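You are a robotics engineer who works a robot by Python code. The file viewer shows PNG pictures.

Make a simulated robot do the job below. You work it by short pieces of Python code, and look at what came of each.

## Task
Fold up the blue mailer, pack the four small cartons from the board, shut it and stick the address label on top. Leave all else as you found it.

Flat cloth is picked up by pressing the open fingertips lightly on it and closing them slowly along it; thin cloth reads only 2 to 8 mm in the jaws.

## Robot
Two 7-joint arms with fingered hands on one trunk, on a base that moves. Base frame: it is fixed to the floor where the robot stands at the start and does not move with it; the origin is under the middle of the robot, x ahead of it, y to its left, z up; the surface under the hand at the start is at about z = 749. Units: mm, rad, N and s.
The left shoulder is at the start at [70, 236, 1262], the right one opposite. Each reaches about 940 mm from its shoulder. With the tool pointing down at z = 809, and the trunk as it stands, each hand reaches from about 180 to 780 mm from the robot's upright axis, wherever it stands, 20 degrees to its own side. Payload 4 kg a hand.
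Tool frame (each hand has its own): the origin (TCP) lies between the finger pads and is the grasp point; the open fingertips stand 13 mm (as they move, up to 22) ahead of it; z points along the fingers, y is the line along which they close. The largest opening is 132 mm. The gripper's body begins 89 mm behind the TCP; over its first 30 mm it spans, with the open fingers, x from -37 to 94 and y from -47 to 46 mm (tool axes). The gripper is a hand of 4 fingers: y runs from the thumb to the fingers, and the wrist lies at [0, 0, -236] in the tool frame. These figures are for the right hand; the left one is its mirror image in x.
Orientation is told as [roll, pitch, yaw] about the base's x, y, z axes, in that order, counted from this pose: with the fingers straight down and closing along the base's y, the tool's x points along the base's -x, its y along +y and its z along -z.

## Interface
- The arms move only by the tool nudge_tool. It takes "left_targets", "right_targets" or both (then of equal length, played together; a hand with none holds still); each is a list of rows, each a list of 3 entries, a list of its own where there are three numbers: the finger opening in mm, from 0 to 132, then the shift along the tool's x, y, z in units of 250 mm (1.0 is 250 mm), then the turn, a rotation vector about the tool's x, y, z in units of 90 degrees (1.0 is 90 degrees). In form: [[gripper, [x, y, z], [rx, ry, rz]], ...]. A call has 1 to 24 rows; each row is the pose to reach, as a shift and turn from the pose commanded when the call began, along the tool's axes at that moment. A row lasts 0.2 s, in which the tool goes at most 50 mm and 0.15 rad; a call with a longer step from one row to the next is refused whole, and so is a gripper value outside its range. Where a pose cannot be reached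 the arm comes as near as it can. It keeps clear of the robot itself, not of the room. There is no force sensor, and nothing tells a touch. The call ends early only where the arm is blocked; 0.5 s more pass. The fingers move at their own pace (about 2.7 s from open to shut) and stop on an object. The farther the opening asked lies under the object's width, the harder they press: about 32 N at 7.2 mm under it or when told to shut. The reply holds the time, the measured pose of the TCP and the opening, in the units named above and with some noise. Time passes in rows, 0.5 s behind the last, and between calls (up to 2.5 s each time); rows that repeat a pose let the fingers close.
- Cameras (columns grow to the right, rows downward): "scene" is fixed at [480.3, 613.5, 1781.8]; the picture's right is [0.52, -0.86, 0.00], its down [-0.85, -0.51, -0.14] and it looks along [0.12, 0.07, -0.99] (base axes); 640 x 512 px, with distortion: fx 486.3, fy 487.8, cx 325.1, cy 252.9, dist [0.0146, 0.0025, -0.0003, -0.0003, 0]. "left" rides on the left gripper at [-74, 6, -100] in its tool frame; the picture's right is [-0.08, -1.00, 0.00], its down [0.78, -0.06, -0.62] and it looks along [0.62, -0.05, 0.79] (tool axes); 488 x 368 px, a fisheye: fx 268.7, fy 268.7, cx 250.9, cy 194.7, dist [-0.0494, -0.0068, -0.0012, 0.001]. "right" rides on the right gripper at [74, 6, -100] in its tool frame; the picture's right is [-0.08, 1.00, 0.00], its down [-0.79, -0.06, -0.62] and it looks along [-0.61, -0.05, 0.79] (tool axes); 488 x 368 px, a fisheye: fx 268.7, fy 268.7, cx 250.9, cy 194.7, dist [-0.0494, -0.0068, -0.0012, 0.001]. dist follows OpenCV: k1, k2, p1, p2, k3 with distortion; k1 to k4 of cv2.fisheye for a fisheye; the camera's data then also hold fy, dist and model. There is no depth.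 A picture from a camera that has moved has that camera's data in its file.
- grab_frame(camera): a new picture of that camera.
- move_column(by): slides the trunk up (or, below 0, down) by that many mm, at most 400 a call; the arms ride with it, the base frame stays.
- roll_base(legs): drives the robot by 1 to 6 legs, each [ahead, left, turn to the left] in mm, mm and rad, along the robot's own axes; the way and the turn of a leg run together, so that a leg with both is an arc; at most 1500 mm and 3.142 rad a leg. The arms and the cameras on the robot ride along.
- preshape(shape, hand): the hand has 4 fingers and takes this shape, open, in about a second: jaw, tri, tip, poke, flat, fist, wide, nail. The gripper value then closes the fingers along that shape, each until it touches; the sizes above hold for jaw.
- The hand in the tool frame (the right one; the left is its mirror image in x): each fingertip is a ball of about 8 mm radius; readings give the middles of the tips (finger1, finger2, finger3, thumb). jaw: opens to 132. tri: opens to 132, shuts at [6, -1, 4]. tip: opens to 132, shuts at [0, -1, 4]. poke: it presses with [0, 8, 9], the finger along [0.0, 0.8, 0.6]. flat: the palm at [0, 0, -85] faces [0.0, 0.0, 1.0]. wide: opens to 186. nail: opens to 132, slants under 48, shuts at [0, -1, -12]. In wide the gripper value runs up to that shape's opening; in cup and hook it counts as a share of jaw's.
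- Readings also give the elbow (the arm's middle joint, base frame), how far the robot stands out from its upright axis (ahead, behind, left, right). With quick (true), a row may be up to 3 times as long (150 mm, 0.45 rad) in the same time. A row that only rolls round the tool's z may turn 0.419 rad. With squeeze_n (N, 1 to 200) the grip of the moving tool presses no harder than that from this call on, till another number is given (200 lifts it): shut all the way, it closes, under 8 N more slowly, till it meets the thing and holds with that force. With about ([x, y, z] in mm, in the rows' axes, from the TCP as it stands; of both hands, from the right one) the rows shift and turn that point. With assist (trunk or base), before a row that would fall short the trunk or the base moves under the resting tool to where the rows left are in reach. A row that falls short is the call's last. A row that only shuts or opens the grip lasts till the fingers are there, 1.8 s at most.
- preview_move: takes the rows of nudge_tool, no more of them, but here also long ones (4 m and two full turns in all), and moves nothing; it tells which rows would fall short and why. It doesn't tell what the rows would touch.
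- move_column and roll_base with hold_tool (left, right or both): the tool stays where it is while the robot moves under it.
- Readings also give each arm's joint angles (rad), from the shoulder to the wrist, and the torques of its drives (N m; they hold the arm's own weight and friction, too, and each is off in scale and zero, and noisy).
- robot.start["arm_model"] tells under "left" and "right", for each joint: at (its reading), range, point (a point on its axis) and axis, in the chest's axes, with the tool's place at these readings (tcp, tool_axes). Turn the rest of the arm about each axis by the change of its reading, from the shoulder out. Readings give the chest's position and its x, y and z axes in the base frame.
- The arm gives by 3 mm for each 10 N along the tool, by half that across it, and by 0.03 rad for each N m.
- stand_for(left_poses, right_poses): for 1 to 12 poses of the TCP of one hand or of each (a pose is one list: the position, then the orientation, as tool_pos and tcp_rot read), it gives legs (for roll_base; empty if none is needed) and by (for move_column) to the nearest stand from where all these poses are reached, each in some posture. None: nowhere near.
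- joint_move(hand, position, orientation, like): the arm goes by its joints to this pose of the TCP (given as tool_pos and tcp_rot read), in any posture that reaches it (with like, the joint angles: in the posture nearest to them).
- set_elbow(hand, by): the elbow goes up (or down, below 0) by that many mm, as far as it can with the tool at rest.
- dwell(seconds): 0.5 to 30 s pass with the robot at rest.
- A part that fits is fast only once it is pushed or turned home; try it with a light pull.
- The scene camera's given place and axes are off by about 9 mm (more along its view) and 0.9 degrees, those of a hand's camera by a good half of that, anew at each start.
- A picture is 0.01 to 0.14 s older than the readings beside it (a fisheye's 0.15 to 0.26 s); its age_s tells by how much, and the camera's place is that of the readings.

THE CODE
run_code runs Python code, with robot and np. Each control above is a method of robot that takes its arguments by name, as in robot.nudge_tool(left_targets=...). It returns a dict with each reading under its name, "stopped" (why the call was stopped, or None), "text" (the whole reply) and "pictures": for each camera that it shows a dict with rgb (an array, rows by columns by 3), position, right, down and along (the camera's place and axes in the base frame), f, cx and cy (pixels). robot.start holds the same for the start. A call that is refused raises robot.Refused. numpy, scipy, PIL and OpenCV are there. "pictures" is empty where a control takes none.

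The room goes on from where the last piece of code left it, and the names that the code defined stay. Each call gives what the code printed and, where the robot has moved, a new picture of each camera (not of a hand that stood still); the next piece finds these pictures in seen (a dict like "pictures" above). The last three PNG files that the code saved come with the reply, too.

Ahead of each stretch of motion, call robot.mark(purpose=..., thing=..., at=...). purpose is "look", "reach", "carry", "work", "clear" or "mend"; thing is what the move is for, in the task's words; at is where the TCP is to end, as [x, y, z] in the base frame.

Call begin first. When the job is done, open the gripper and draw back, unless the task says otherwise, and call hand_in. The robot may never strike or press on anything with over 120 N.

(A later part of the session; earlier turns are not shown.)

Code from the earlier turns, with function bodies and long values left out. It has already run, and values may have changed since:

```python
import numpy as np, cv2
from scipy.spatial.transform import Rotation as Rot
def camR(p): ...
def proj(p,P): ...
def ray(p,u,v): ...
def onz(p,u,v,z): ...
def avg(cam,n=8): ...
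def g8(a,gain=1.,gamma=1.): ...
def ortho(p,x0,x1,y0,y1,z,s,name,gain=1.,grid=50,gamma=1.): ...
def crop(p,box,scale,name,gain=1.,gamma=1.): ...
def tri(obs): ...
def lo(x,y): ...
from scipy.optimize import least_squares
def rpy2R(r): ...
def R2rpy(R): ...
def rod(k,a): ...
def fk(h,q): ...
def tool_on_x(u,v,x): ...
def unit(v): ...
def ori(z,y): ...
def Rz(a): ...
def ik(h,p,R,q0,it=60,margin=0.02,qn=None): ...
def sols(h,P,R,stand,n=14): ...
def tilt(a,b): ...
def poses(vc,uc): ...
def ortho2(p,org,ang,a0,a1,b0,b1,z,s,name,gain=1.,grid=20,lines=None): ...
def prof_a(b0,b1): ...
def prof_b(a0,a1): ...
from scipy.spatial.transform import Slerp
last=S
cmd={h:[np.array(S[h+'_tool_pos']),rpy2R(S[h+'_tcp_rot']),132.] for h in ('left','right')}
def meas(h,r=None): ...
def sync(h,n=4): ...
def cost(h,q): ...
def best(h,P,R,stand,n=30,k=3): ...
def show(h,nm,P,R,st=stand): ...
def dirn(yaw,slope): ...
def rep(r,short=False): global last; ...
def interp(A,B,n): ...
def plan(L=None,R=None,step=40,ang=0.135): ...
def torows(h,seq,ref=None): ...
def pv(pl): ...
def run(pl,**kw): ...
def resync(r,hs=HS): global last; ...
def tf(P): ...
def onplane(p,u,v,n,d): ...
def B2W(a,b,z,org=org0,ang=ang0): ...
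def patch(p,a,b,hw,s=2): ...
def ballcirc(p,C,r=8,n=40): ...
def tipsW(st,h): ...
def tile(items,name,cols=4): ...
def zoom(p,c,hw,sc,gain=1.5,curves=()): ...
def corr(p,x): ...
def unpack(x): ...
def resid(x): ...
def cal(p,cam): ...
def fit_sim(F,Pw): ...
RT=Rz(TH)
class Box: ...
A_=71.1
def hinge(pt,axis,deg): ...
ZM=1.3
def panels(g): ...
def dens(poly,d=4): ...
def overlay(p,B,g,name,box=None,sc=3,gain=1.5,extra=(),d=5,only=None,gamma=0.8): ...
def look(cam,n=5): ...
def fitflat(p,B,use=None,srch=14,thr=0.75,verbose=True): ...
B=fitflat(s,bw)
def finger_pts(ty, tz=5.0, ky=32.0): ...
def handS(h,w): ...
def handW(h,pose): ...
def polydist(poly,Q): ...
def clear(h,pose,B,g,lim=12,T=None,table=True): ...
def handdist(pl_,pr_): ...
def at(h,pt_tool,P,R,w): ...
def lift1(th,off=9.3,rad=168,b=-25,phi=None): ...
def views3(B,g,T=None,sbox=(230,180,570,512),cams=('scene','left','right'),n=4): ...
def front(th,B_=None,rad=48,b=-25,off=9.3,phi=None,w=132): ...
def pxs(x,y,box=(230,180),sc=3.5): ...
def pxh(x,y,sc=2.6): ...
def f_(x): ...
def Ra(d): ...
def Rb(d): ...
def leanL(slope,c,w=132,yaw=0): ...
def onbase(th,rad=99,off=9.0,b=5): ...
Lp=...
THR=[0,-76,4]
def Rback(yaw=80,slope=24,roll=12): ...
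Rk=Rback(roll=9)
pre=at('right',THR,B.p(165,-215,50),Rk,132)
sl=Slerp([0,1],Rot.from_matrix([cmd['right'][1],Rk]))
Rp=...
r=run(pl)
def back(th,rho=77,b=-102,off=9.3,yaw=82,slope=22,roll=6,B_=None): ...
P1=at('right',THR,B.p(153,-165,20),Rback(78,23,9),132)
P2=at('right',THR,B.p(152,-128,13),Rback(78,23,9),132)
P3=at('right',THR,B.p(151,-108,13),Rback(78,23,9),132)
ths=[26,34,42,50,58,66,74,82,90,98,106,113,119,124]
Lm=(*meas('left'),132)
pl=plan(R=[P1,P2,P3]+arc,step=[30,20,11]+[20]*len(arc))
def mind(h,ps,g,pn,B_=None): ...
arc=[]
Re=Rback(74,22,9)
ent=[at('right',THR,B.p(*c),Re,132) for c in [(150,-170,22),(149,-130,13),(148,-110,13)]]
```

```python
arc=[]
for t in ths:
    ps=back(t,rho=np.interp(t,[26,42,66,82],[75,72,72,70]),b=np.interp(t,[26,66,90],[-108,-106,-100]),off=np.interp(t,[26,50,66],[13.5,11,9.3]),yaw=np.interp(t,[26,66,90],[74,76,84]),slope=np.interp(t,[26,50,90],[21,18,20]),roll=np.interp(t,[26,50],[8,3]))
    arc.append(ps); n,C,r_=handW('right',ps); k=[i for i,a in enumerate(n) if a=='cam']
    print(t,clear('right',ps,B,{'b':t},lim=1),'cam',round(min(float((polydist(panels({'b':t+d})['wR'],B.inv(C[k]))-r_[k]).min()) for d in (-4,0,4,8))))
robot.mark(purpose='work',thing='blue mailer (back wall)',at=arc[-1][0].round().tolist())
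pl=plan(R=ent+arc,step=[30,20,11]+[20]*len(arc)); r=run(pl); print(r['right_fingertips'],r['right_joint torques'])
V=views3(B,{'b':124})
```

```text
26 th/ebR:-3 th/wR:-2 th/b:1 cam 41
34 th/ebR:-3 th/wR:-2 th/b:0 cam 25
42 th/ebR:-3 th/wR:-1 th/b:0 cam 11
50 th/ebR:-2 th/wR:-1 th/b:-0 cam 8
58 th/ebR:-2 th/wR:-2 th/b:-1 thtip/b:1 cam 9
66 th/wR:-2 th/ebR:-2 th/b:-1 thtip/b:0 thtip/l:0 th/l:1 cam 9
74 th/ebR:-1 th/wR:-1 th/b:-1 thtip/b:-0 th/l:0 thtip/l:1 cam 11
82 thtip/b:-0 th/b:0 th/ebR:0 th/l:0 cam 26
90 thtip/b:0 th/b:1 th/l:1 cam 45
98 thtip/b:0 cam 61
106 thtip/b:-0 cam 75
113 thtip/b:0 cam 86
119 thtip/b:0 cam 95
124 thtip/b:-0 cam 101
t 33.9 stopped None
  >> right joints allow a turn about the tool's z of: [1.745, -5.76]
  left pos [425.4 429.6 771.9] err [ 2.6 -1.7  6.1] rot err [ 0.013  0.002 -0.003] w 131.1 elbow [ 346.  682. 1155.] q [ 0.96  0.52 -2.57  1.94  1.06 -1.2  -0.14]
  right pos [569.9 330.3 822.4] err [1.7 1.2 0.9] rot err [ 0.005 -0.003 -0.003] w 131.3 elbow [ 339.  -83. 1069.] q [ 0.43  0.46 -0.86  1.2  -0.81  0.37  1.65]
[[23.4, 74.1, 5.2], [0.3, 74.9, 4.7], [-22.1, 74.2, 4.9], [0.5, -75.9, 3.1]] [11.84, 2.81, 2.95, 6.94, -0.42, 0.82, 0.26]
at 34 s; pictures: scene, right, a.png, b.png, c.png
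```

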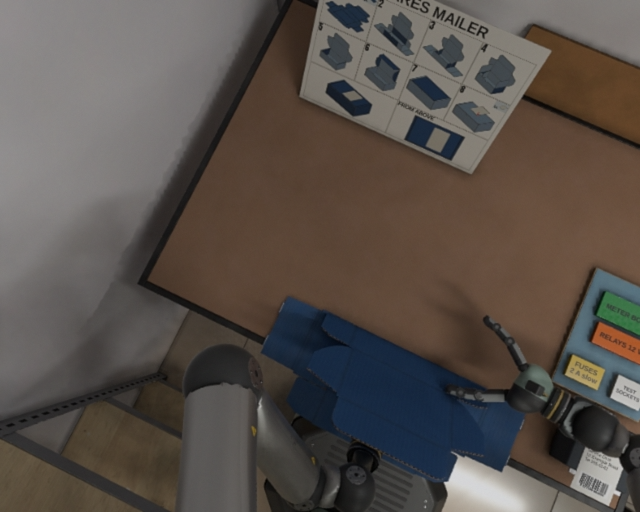

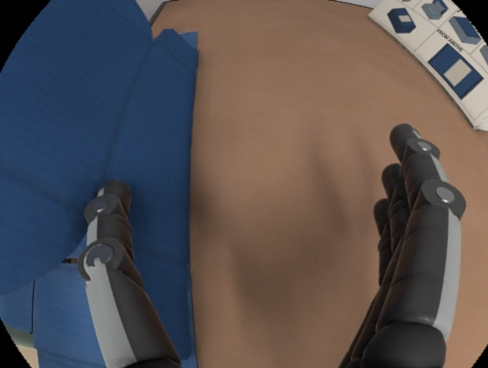

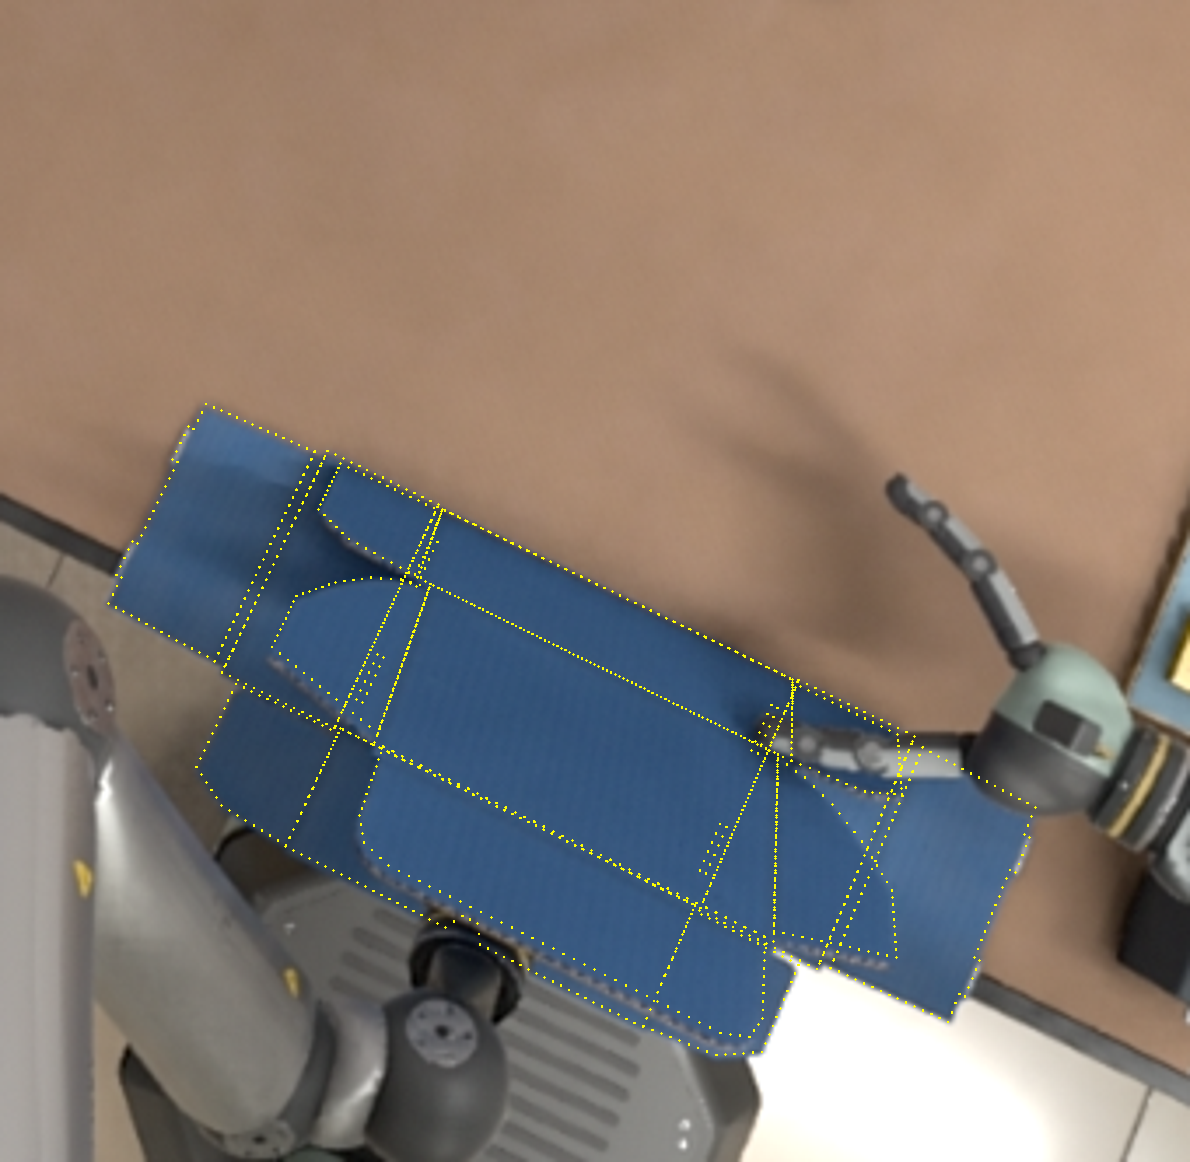

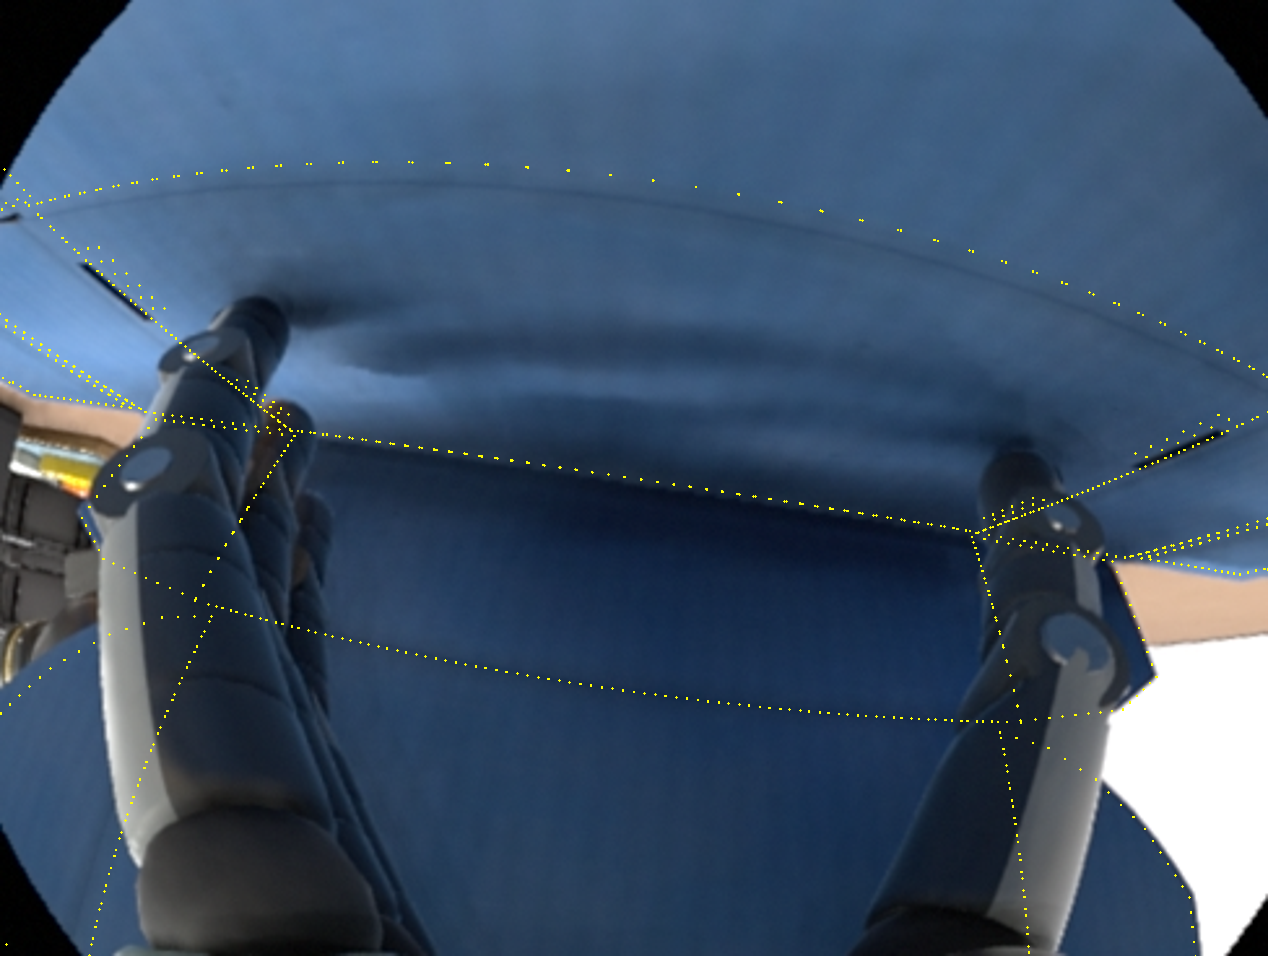

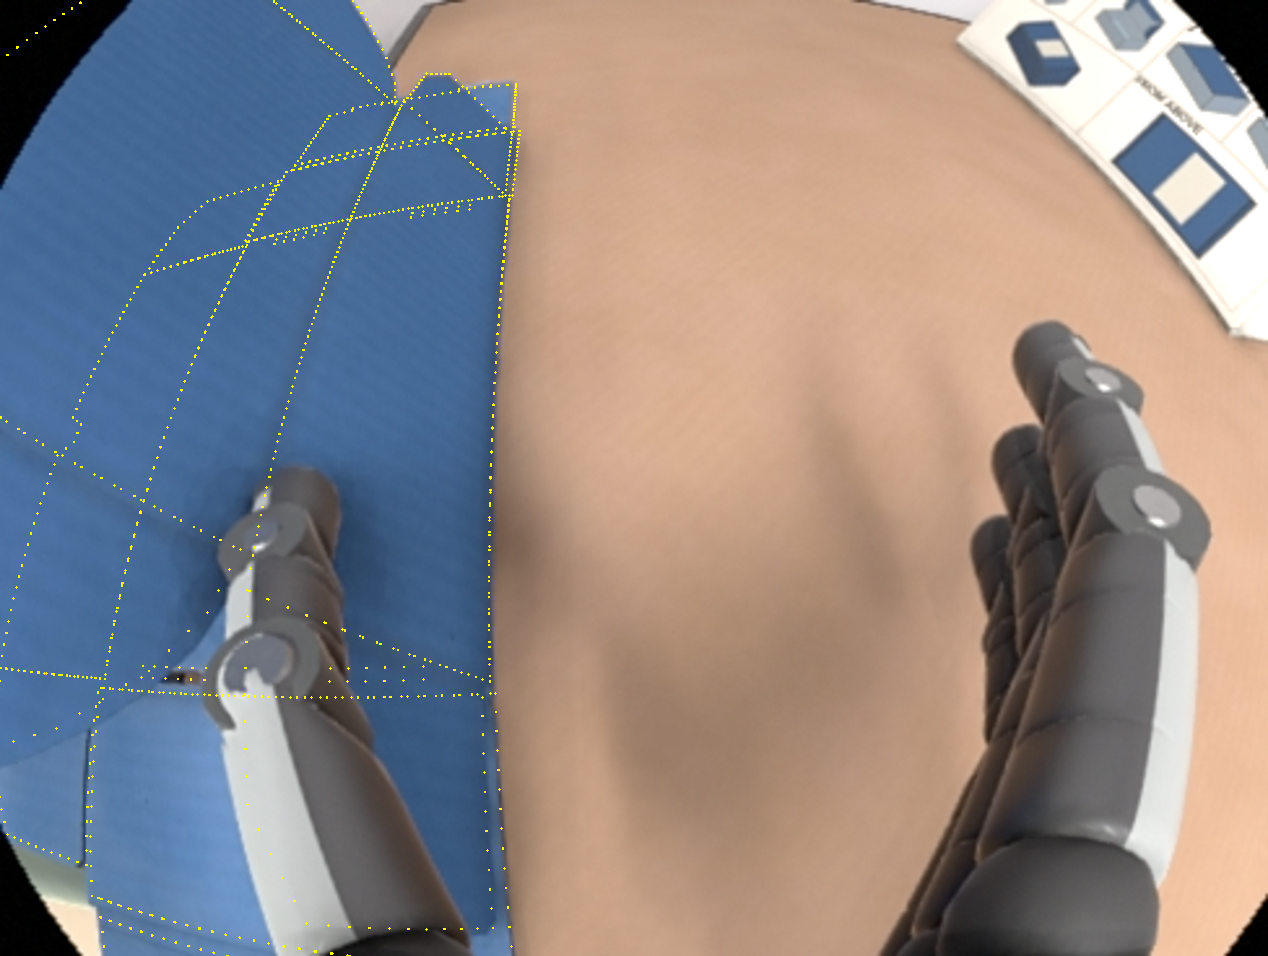

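```python
rel=[back(t,rho=70,b=-100,yaw=84,slope=20,roll=3) for t in (114,102,90,78)]
r=run(plan(R=rel,step=20))
V=views3(B,{'b':90})
```

```text
t 35.2 stopped None
  >> right joints allow a turn about the tool's z of: [2.094, -5.934]
  left pos [425.3 429.4 772. ] err [ 2.5 -1.9  6.2] rot err [ 0.013  0.002 -0.003] w 132.0 elbow [ 346.  682. 1155.] q [ 0.96  0.51 -2.57  1.95  1.06 -1.2  -0.14]
  right pos [624.4 335.5 827.7] err [1.3 1.6 2.9] rot err [ 0.001 -0.002  0.   ] w 131.3 elbow [ 383.  -48. 1091.] q [ 0.6   0.37 -0.92  0.93 -0.87  0.47  1.61]
at 35 s; pictures: scene, right, a.png, b.png, c.png
```

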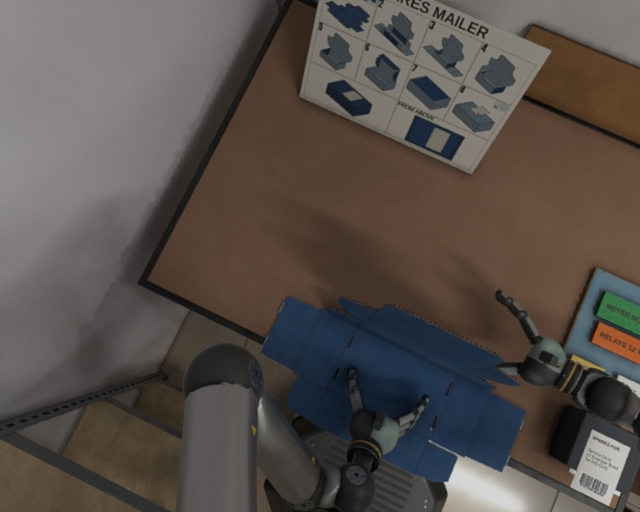

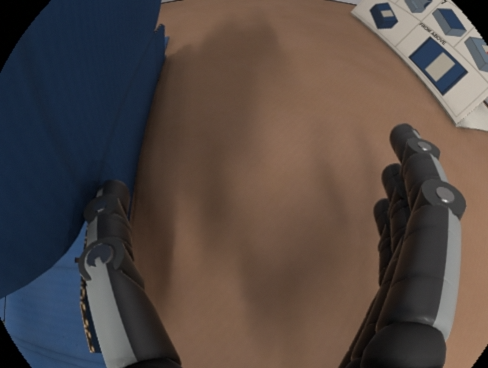

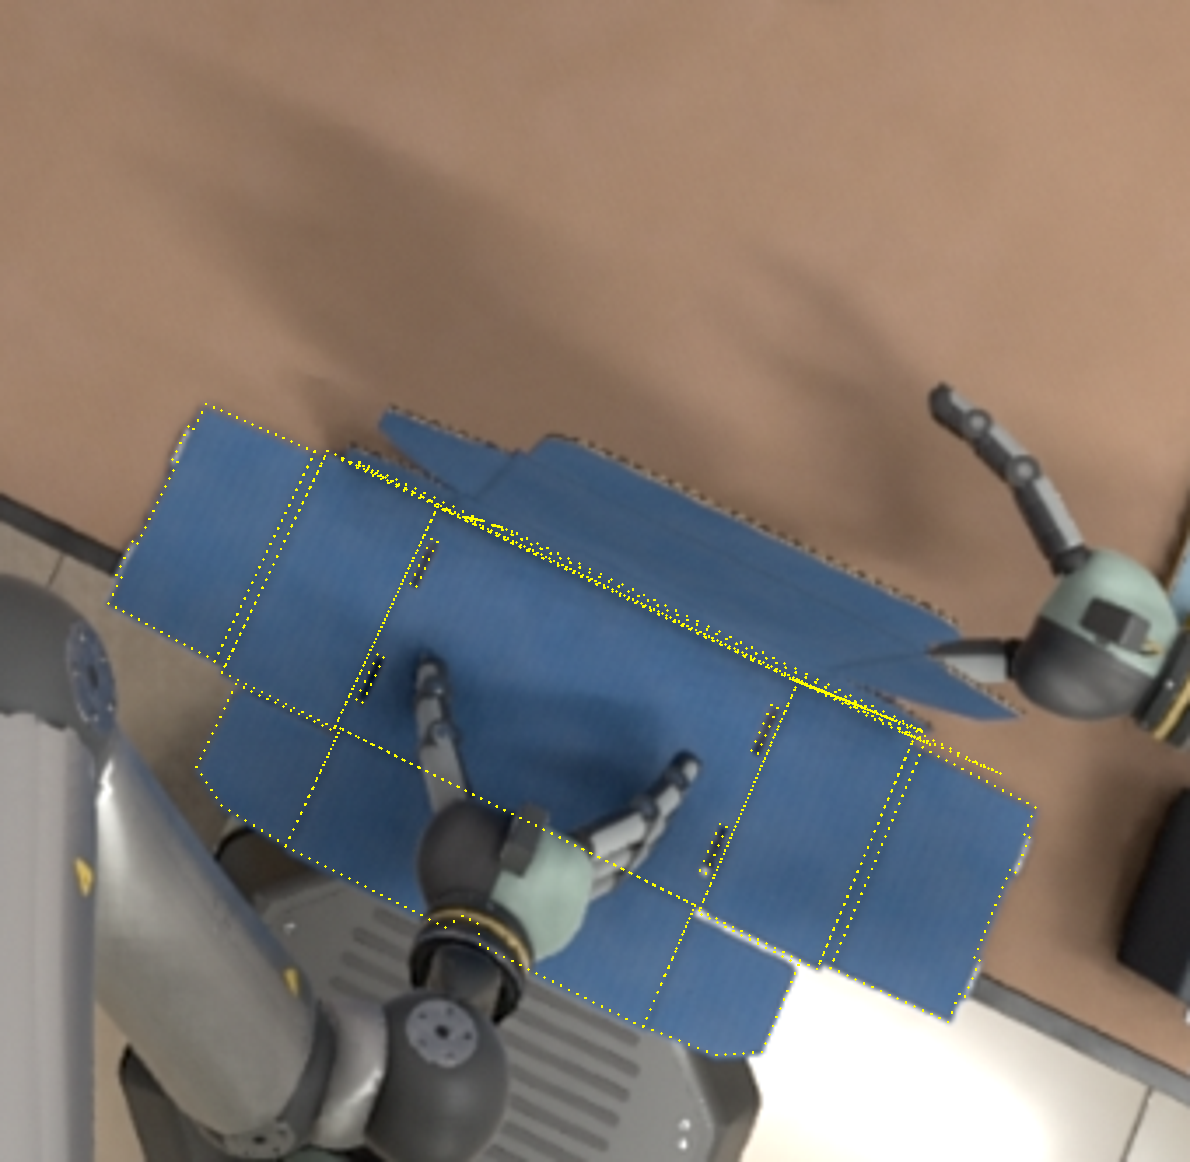

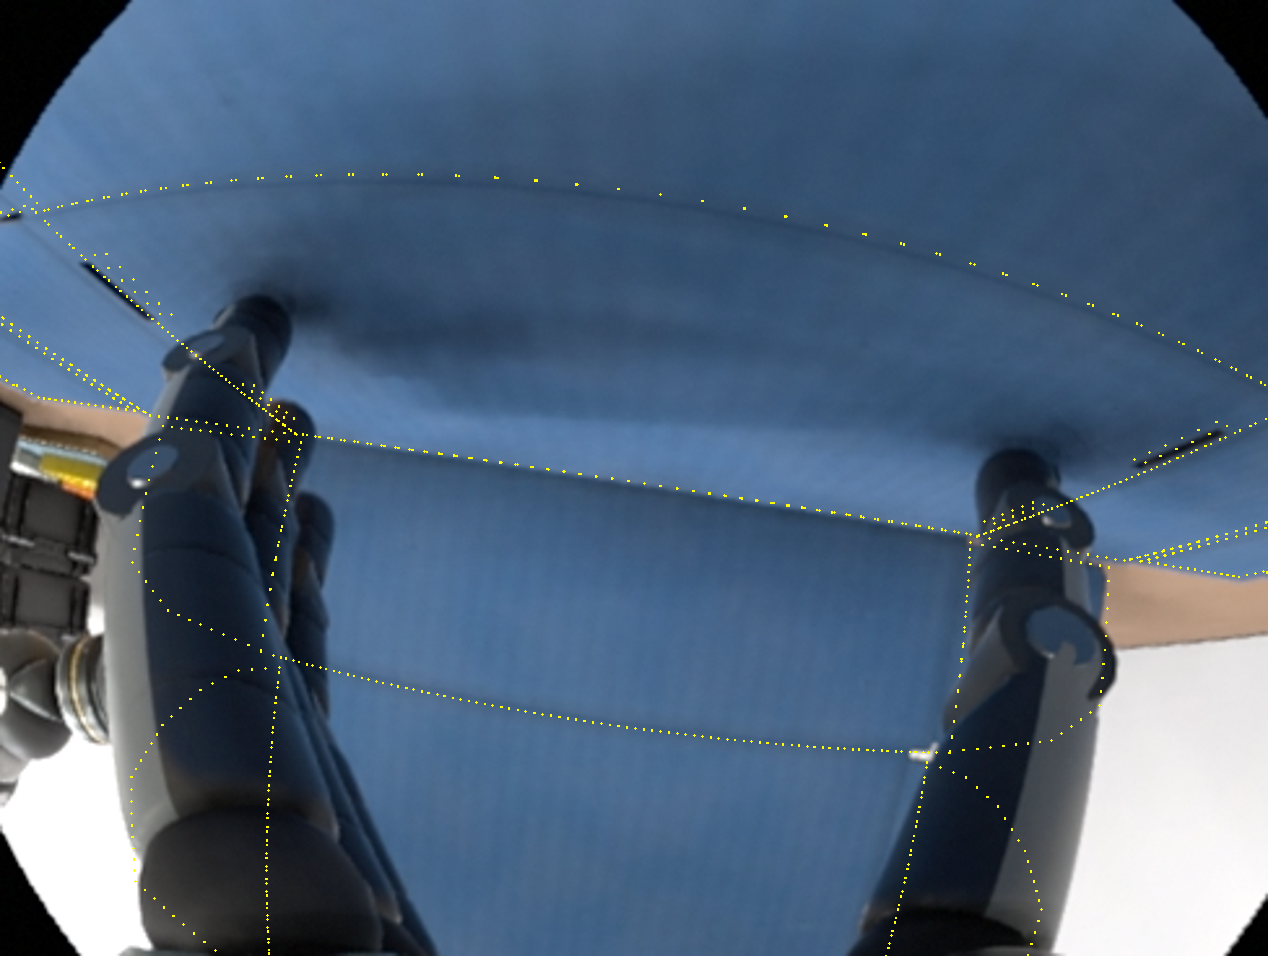

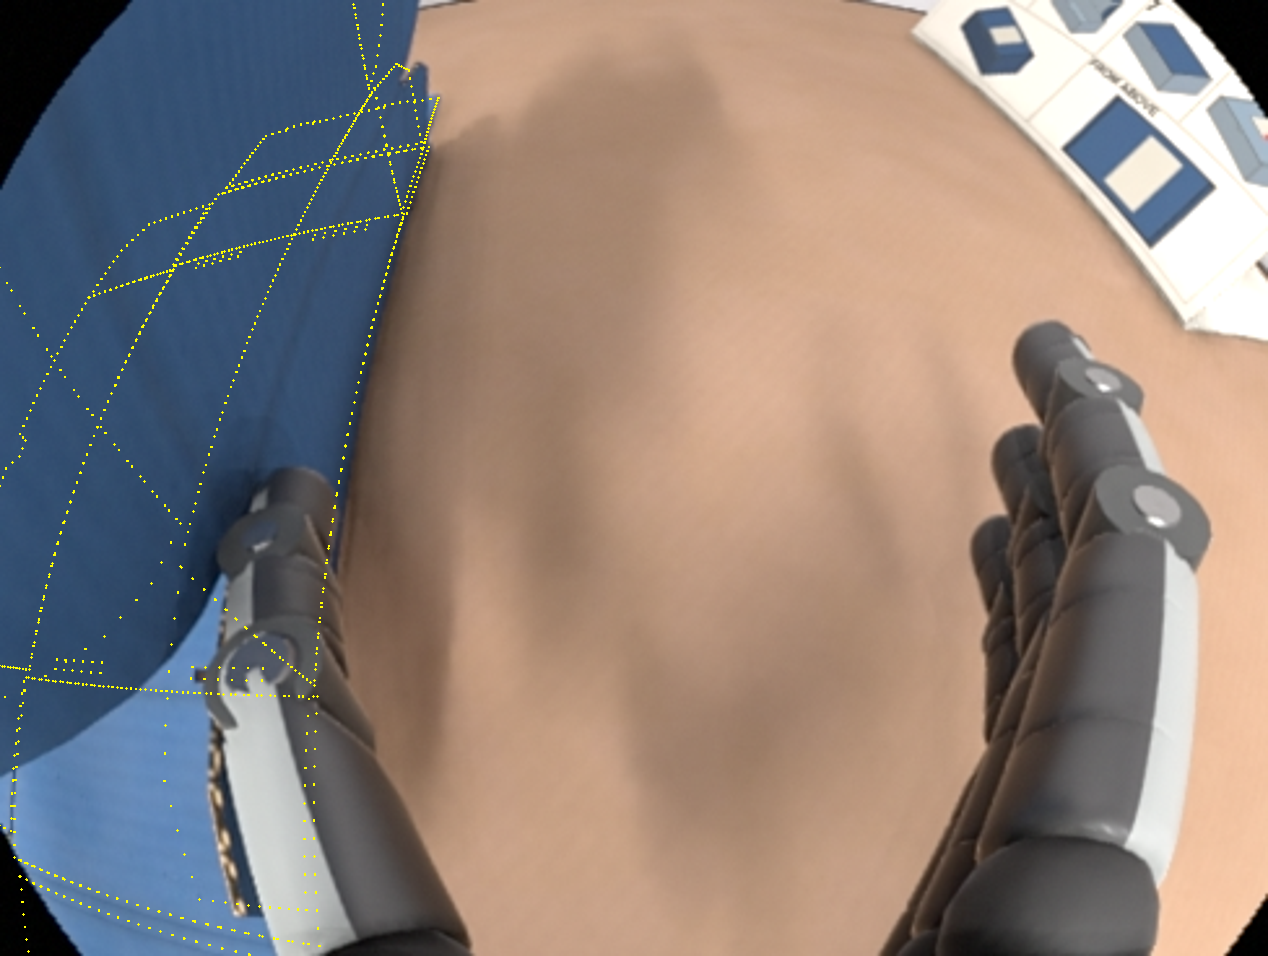

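```python
def fitg(obs,g0,keys,B_=None,pose=False,V_=None):
    B_=B_ or B; V_=V_ or V
    def f(x):
        g=dict(g0); g.update(zip(keys,x)); P=panels(g); Bb=Box(x[-3],x[-2],x[-1]/100,B_.o[2]) if pose else B_
        return np.concatenate([proj(V_[c],Bb.p(P[n][i] if i is not None else P[n].mean(0)))[0]-uv for c,n,i,uv in obs])
    so=least_squares(f,[g0.get(k,0) for k in keys]+([B_.o[0],B_.o[1],B_.ang*100] if pose else []))
    g=dict(g0); g.update(zip(keys,so.x.round(1).tolist())); print(g,'res',np.round(so.fun,1))
    if pose: N=Box(so.x[-3],so.x[-2],so.x[-1]/100,B_.o[2]); print('pose',(RT.T@N.o).round(1),np.degrees(N.ang).round(2)); return g,N
    return g
g=fitg([('scene','wL',5,pxs(391,407)),('scene','wR',5,pxs(1022,713))],{'b':80},['b'])
print(clear('right',(*meas('right'),132),B,g,lim=8))
overlay(V['right'],B,g,'a.png',sc=2.6); overlay(V['scene'],B,g,'b.png',box=(230,230,570,490),sc=4)
```

```text
{'b': 80.2} res [-1.2 -0.4  0.3 -0.1]
thtip/b:4 thtip/l:4 th/l:4 th/b:4 th/wR:4 th/ebR:5 thtip/wR:7
at 35 s; pictures: a.png, b.png
```

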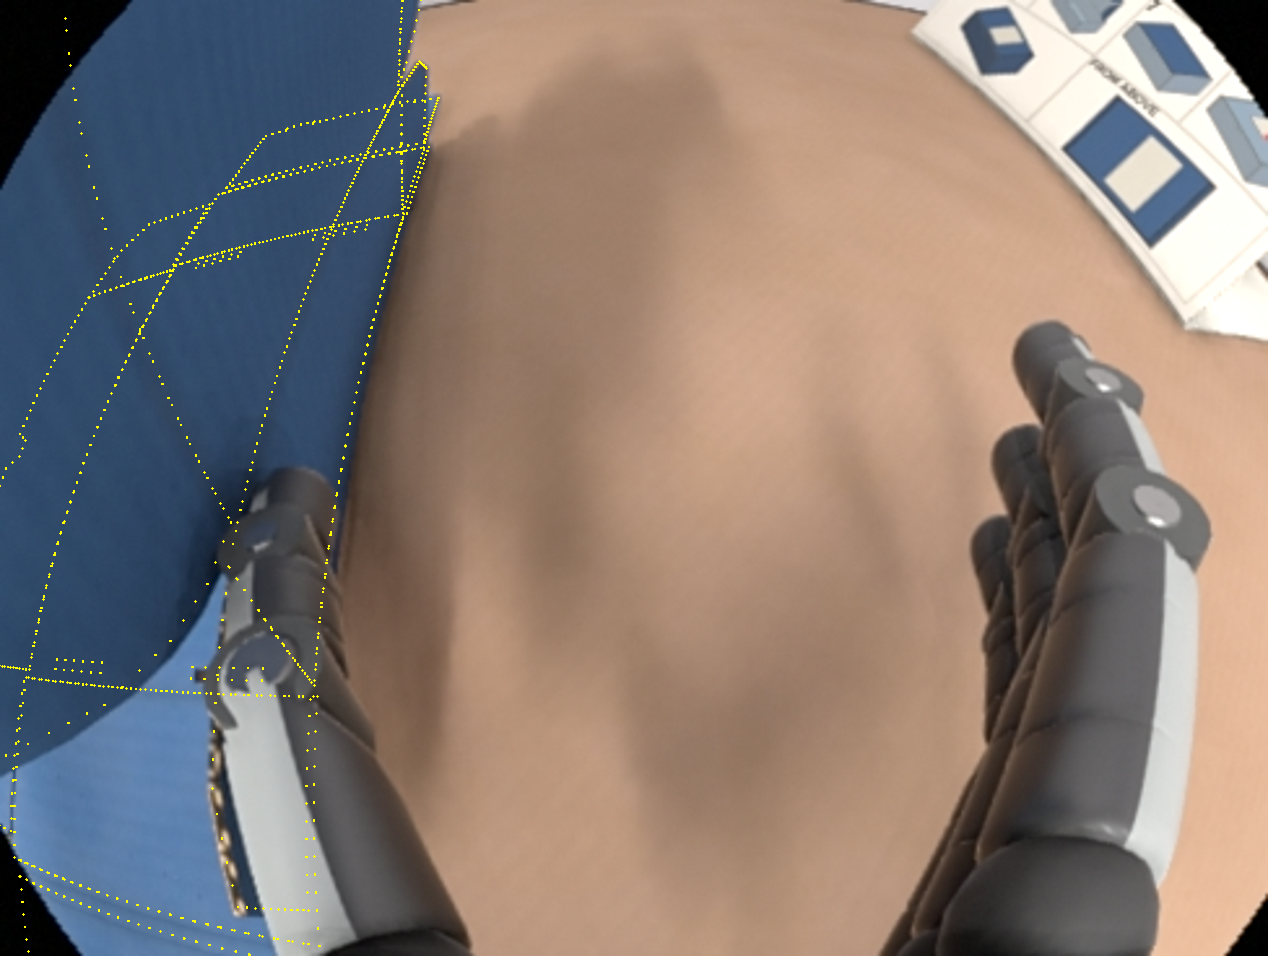

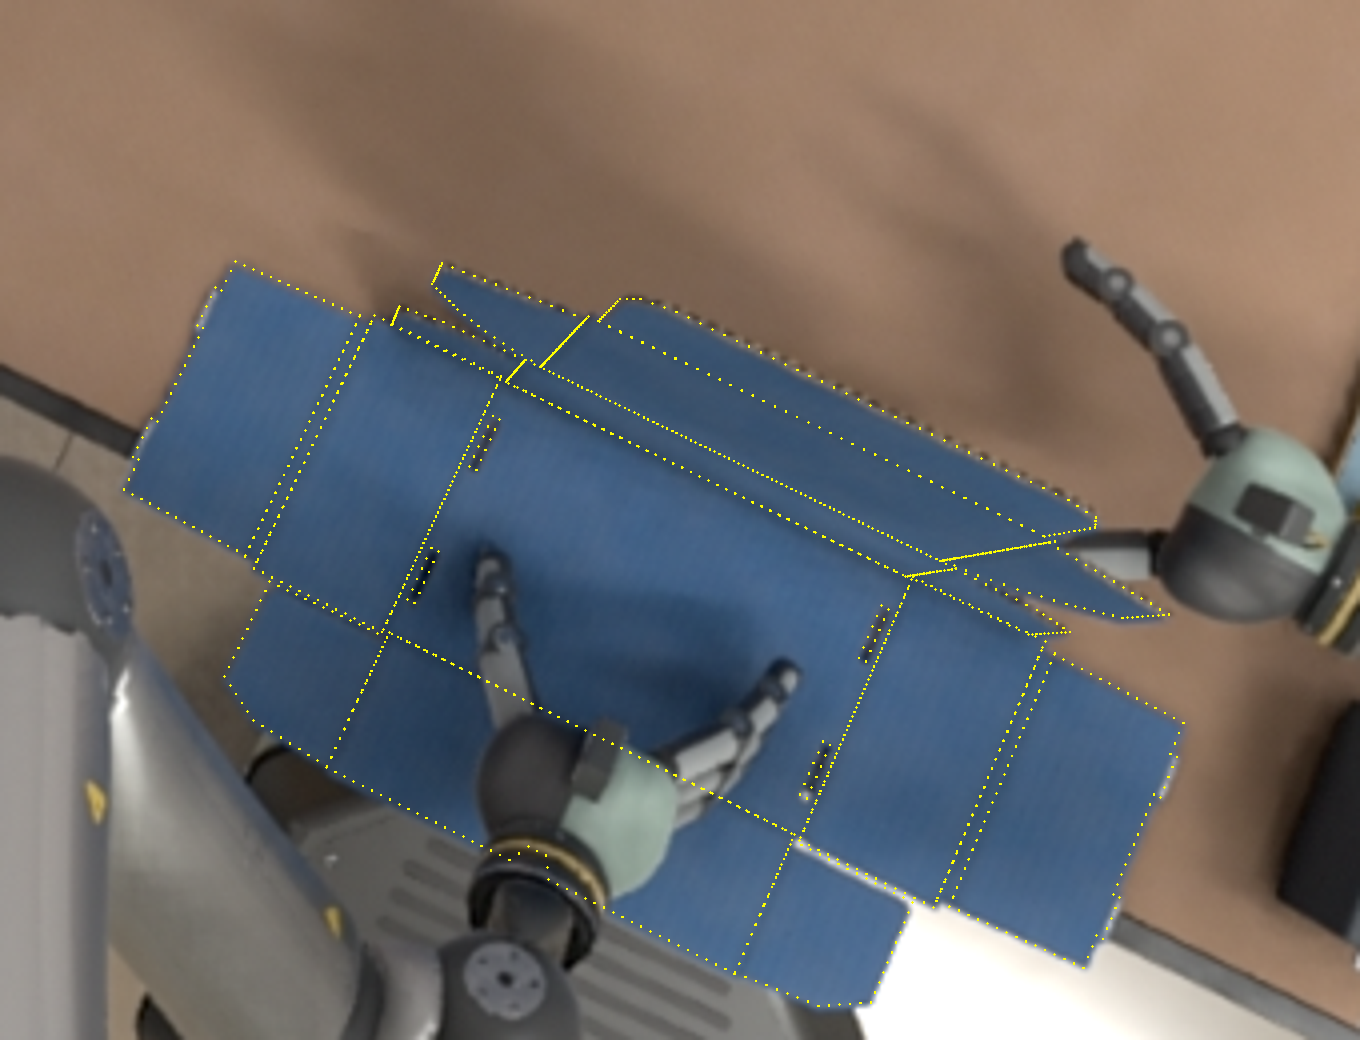

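```python
r=run(plan(R=[back(65,rho=72,b=-106,yaw=77,slope=19,roll=3)],step=12))
V=views3(B,{'b':80},cams=('scene','right'))
```

```text
t 36.0 stopped None
  >> right joints allow a turn about the tool's z of: [2.094, -5.934]
  left pos [425.3 429.6 772. ] err [ 2.5 -1.7  6.2] rot err [ 0.013  0.002 -0.001] w 131.9 elbow [ 346.  682. 1155.] q [ 0.96  0.52 -2.57  1.95  1.06 -1.2  -0.14]
  right pos [638.4 322.9 824.6] err [0.7 2.  2.2] rot err [ 0.002 -0.001 -0.   ] w 131.4 elbow [ 360.  -61. 1078.] q [ 0.51  0.4  -0.84  1.01 -0.78  0.41  1.62]
at 36 s; pictures: scene, right, a.png, b.png
```

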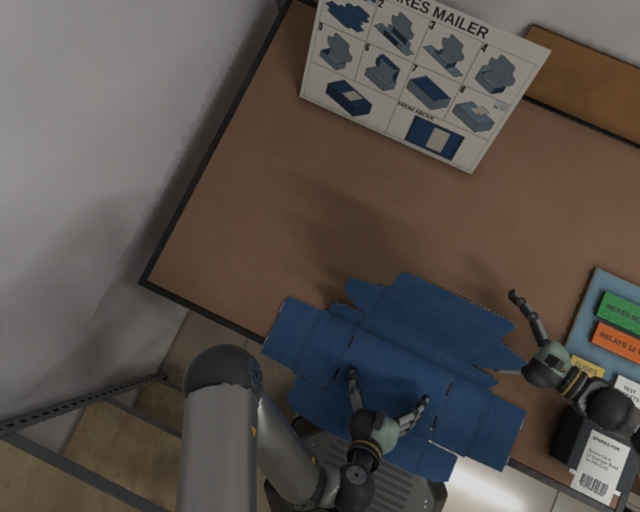

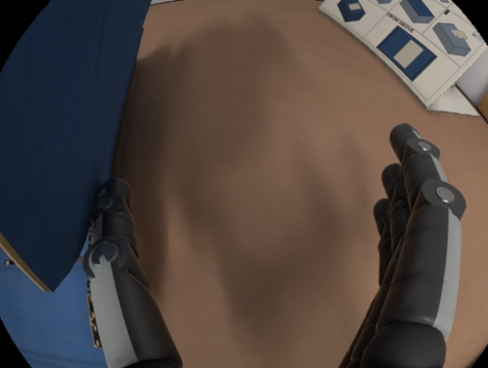

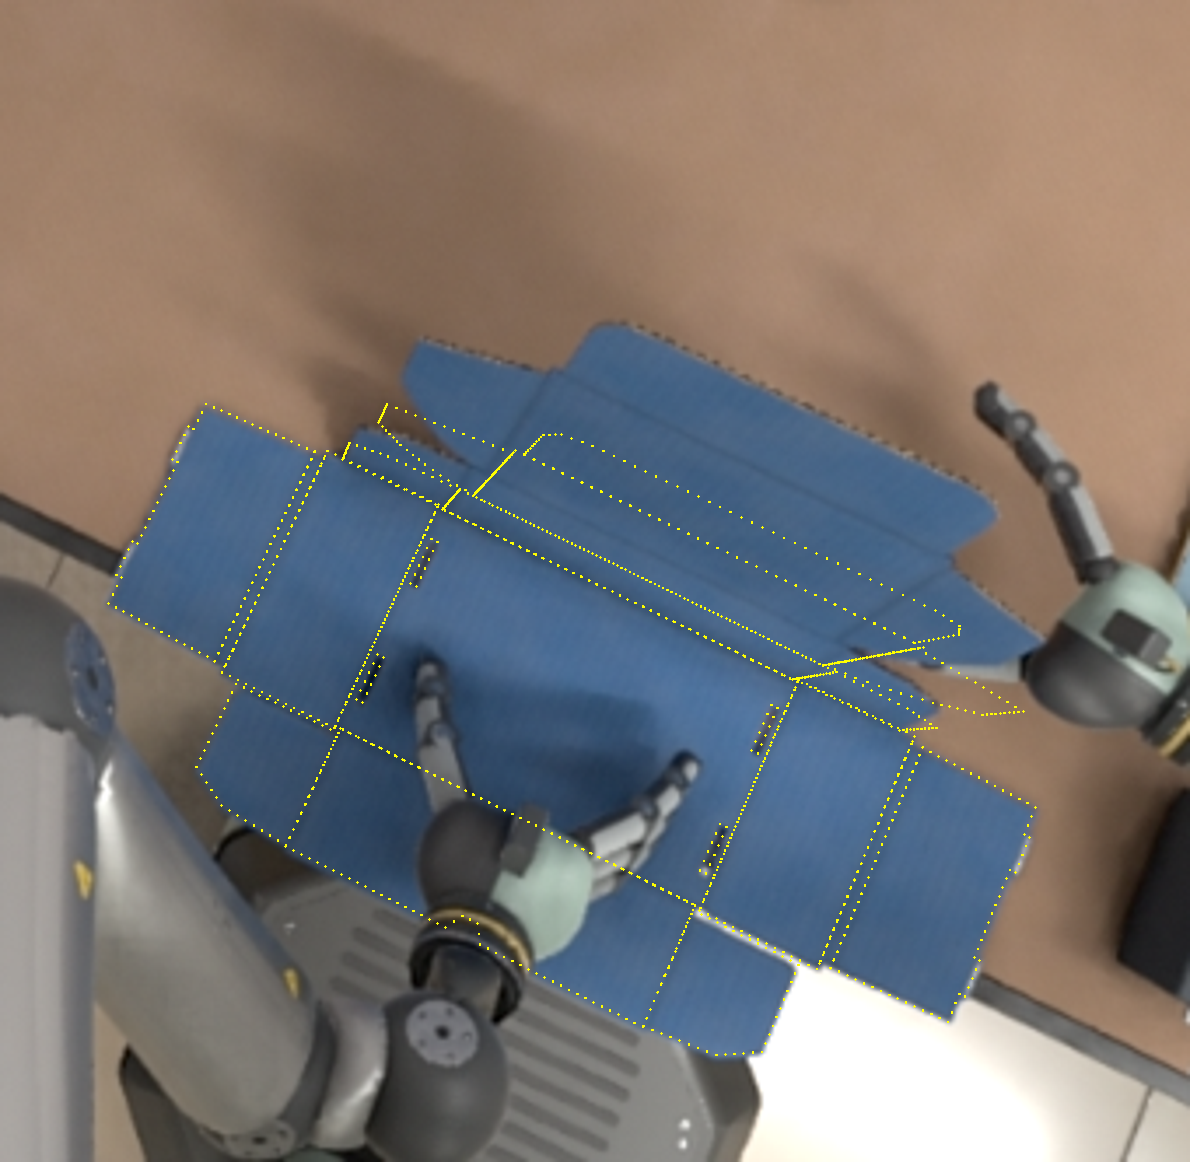

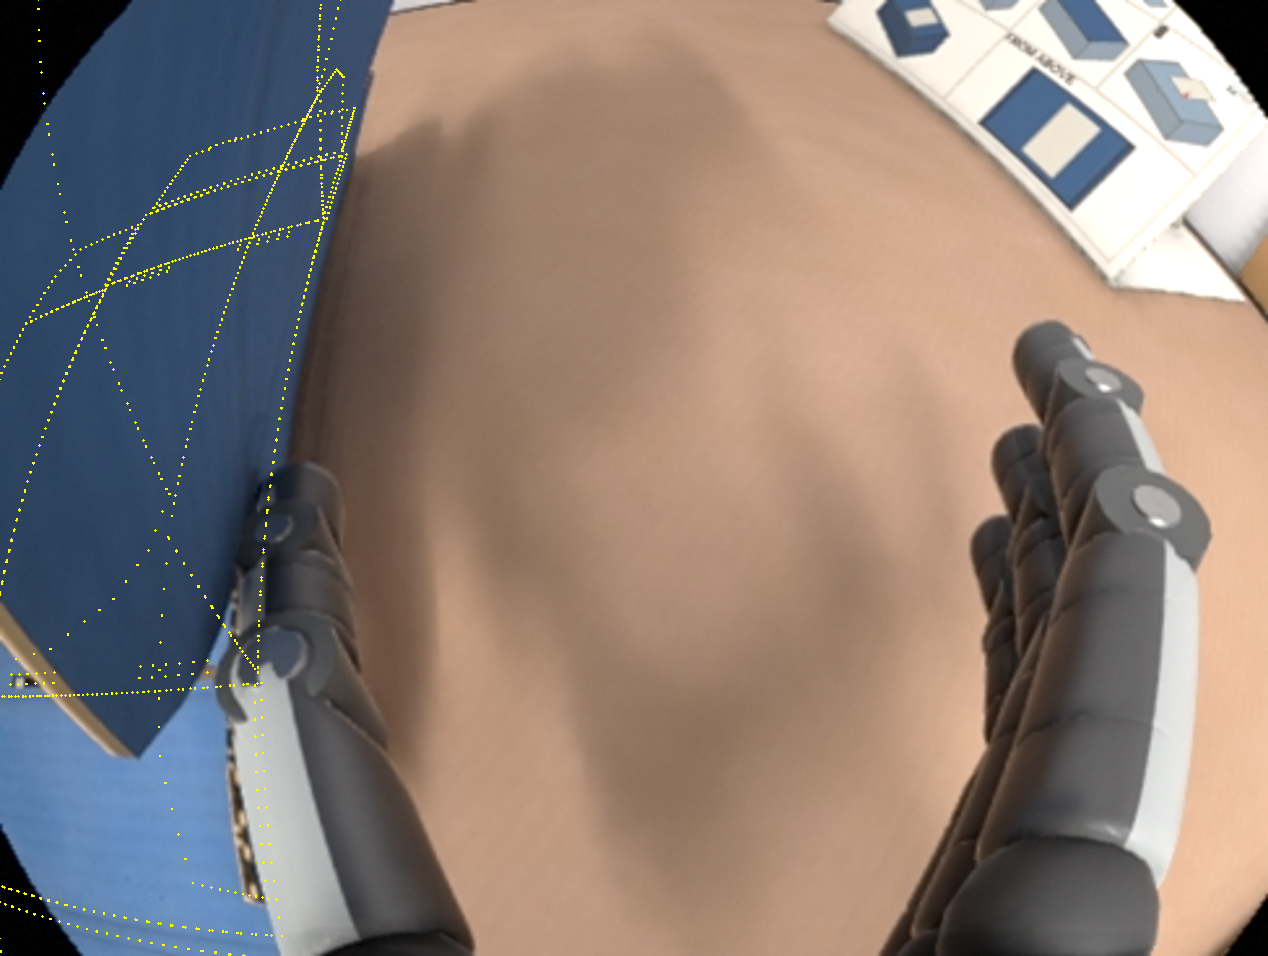

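```python
print(last['right_fingertips'])
g=fitg([('scene','wL',5,pxs(422,341))],{'b':66},['b'])
r=run(plan(R=[arc[3],arc[2],arc[1]],step=20)); print(r['right_fingertips'])
V=views3(B,{'b':40},cams=('scene','right'))
```

```text
[[23.4, 74.1, 5.2], [0.3, 74.9, 4.7], [-22.1, 74.2, 4.9], [0.3, -75.7, 4.2]]
{'b': 67.8} res [-1.1 -0.5]
t 37.3 stopped None
  >> right joints allow a turn about the tool's z of: [2.793, -5.934]
  left pos [424.3 430.8 770.9] err [ 1.5 -0.5  5.1] rot err [ 0.013  0.002 -0.001] w 131.4 elbow [ 346.  682. 1155.] q [ 0.96  0.52 -2.57  1.95  1.06 -1.2  -0.14]
  right pos [666.  322.5 798.7] err [0.3 1.7 1.5] rot err [ 0.003 -0.001  0.002] w 130.6 elbow [ 386.  -32. 1082.] q [ 0.6   0.32 -0.91  0.8  -0.73  0.49  1.52]
[[23.4, 74.1, 5.2], [0.3, 74.9, 4.7], [-22.1, 74.2, 4.9], [-0.4, -74.4, 2.7]]
at 37 s; pictures: scene, right, a.png, b.png
```

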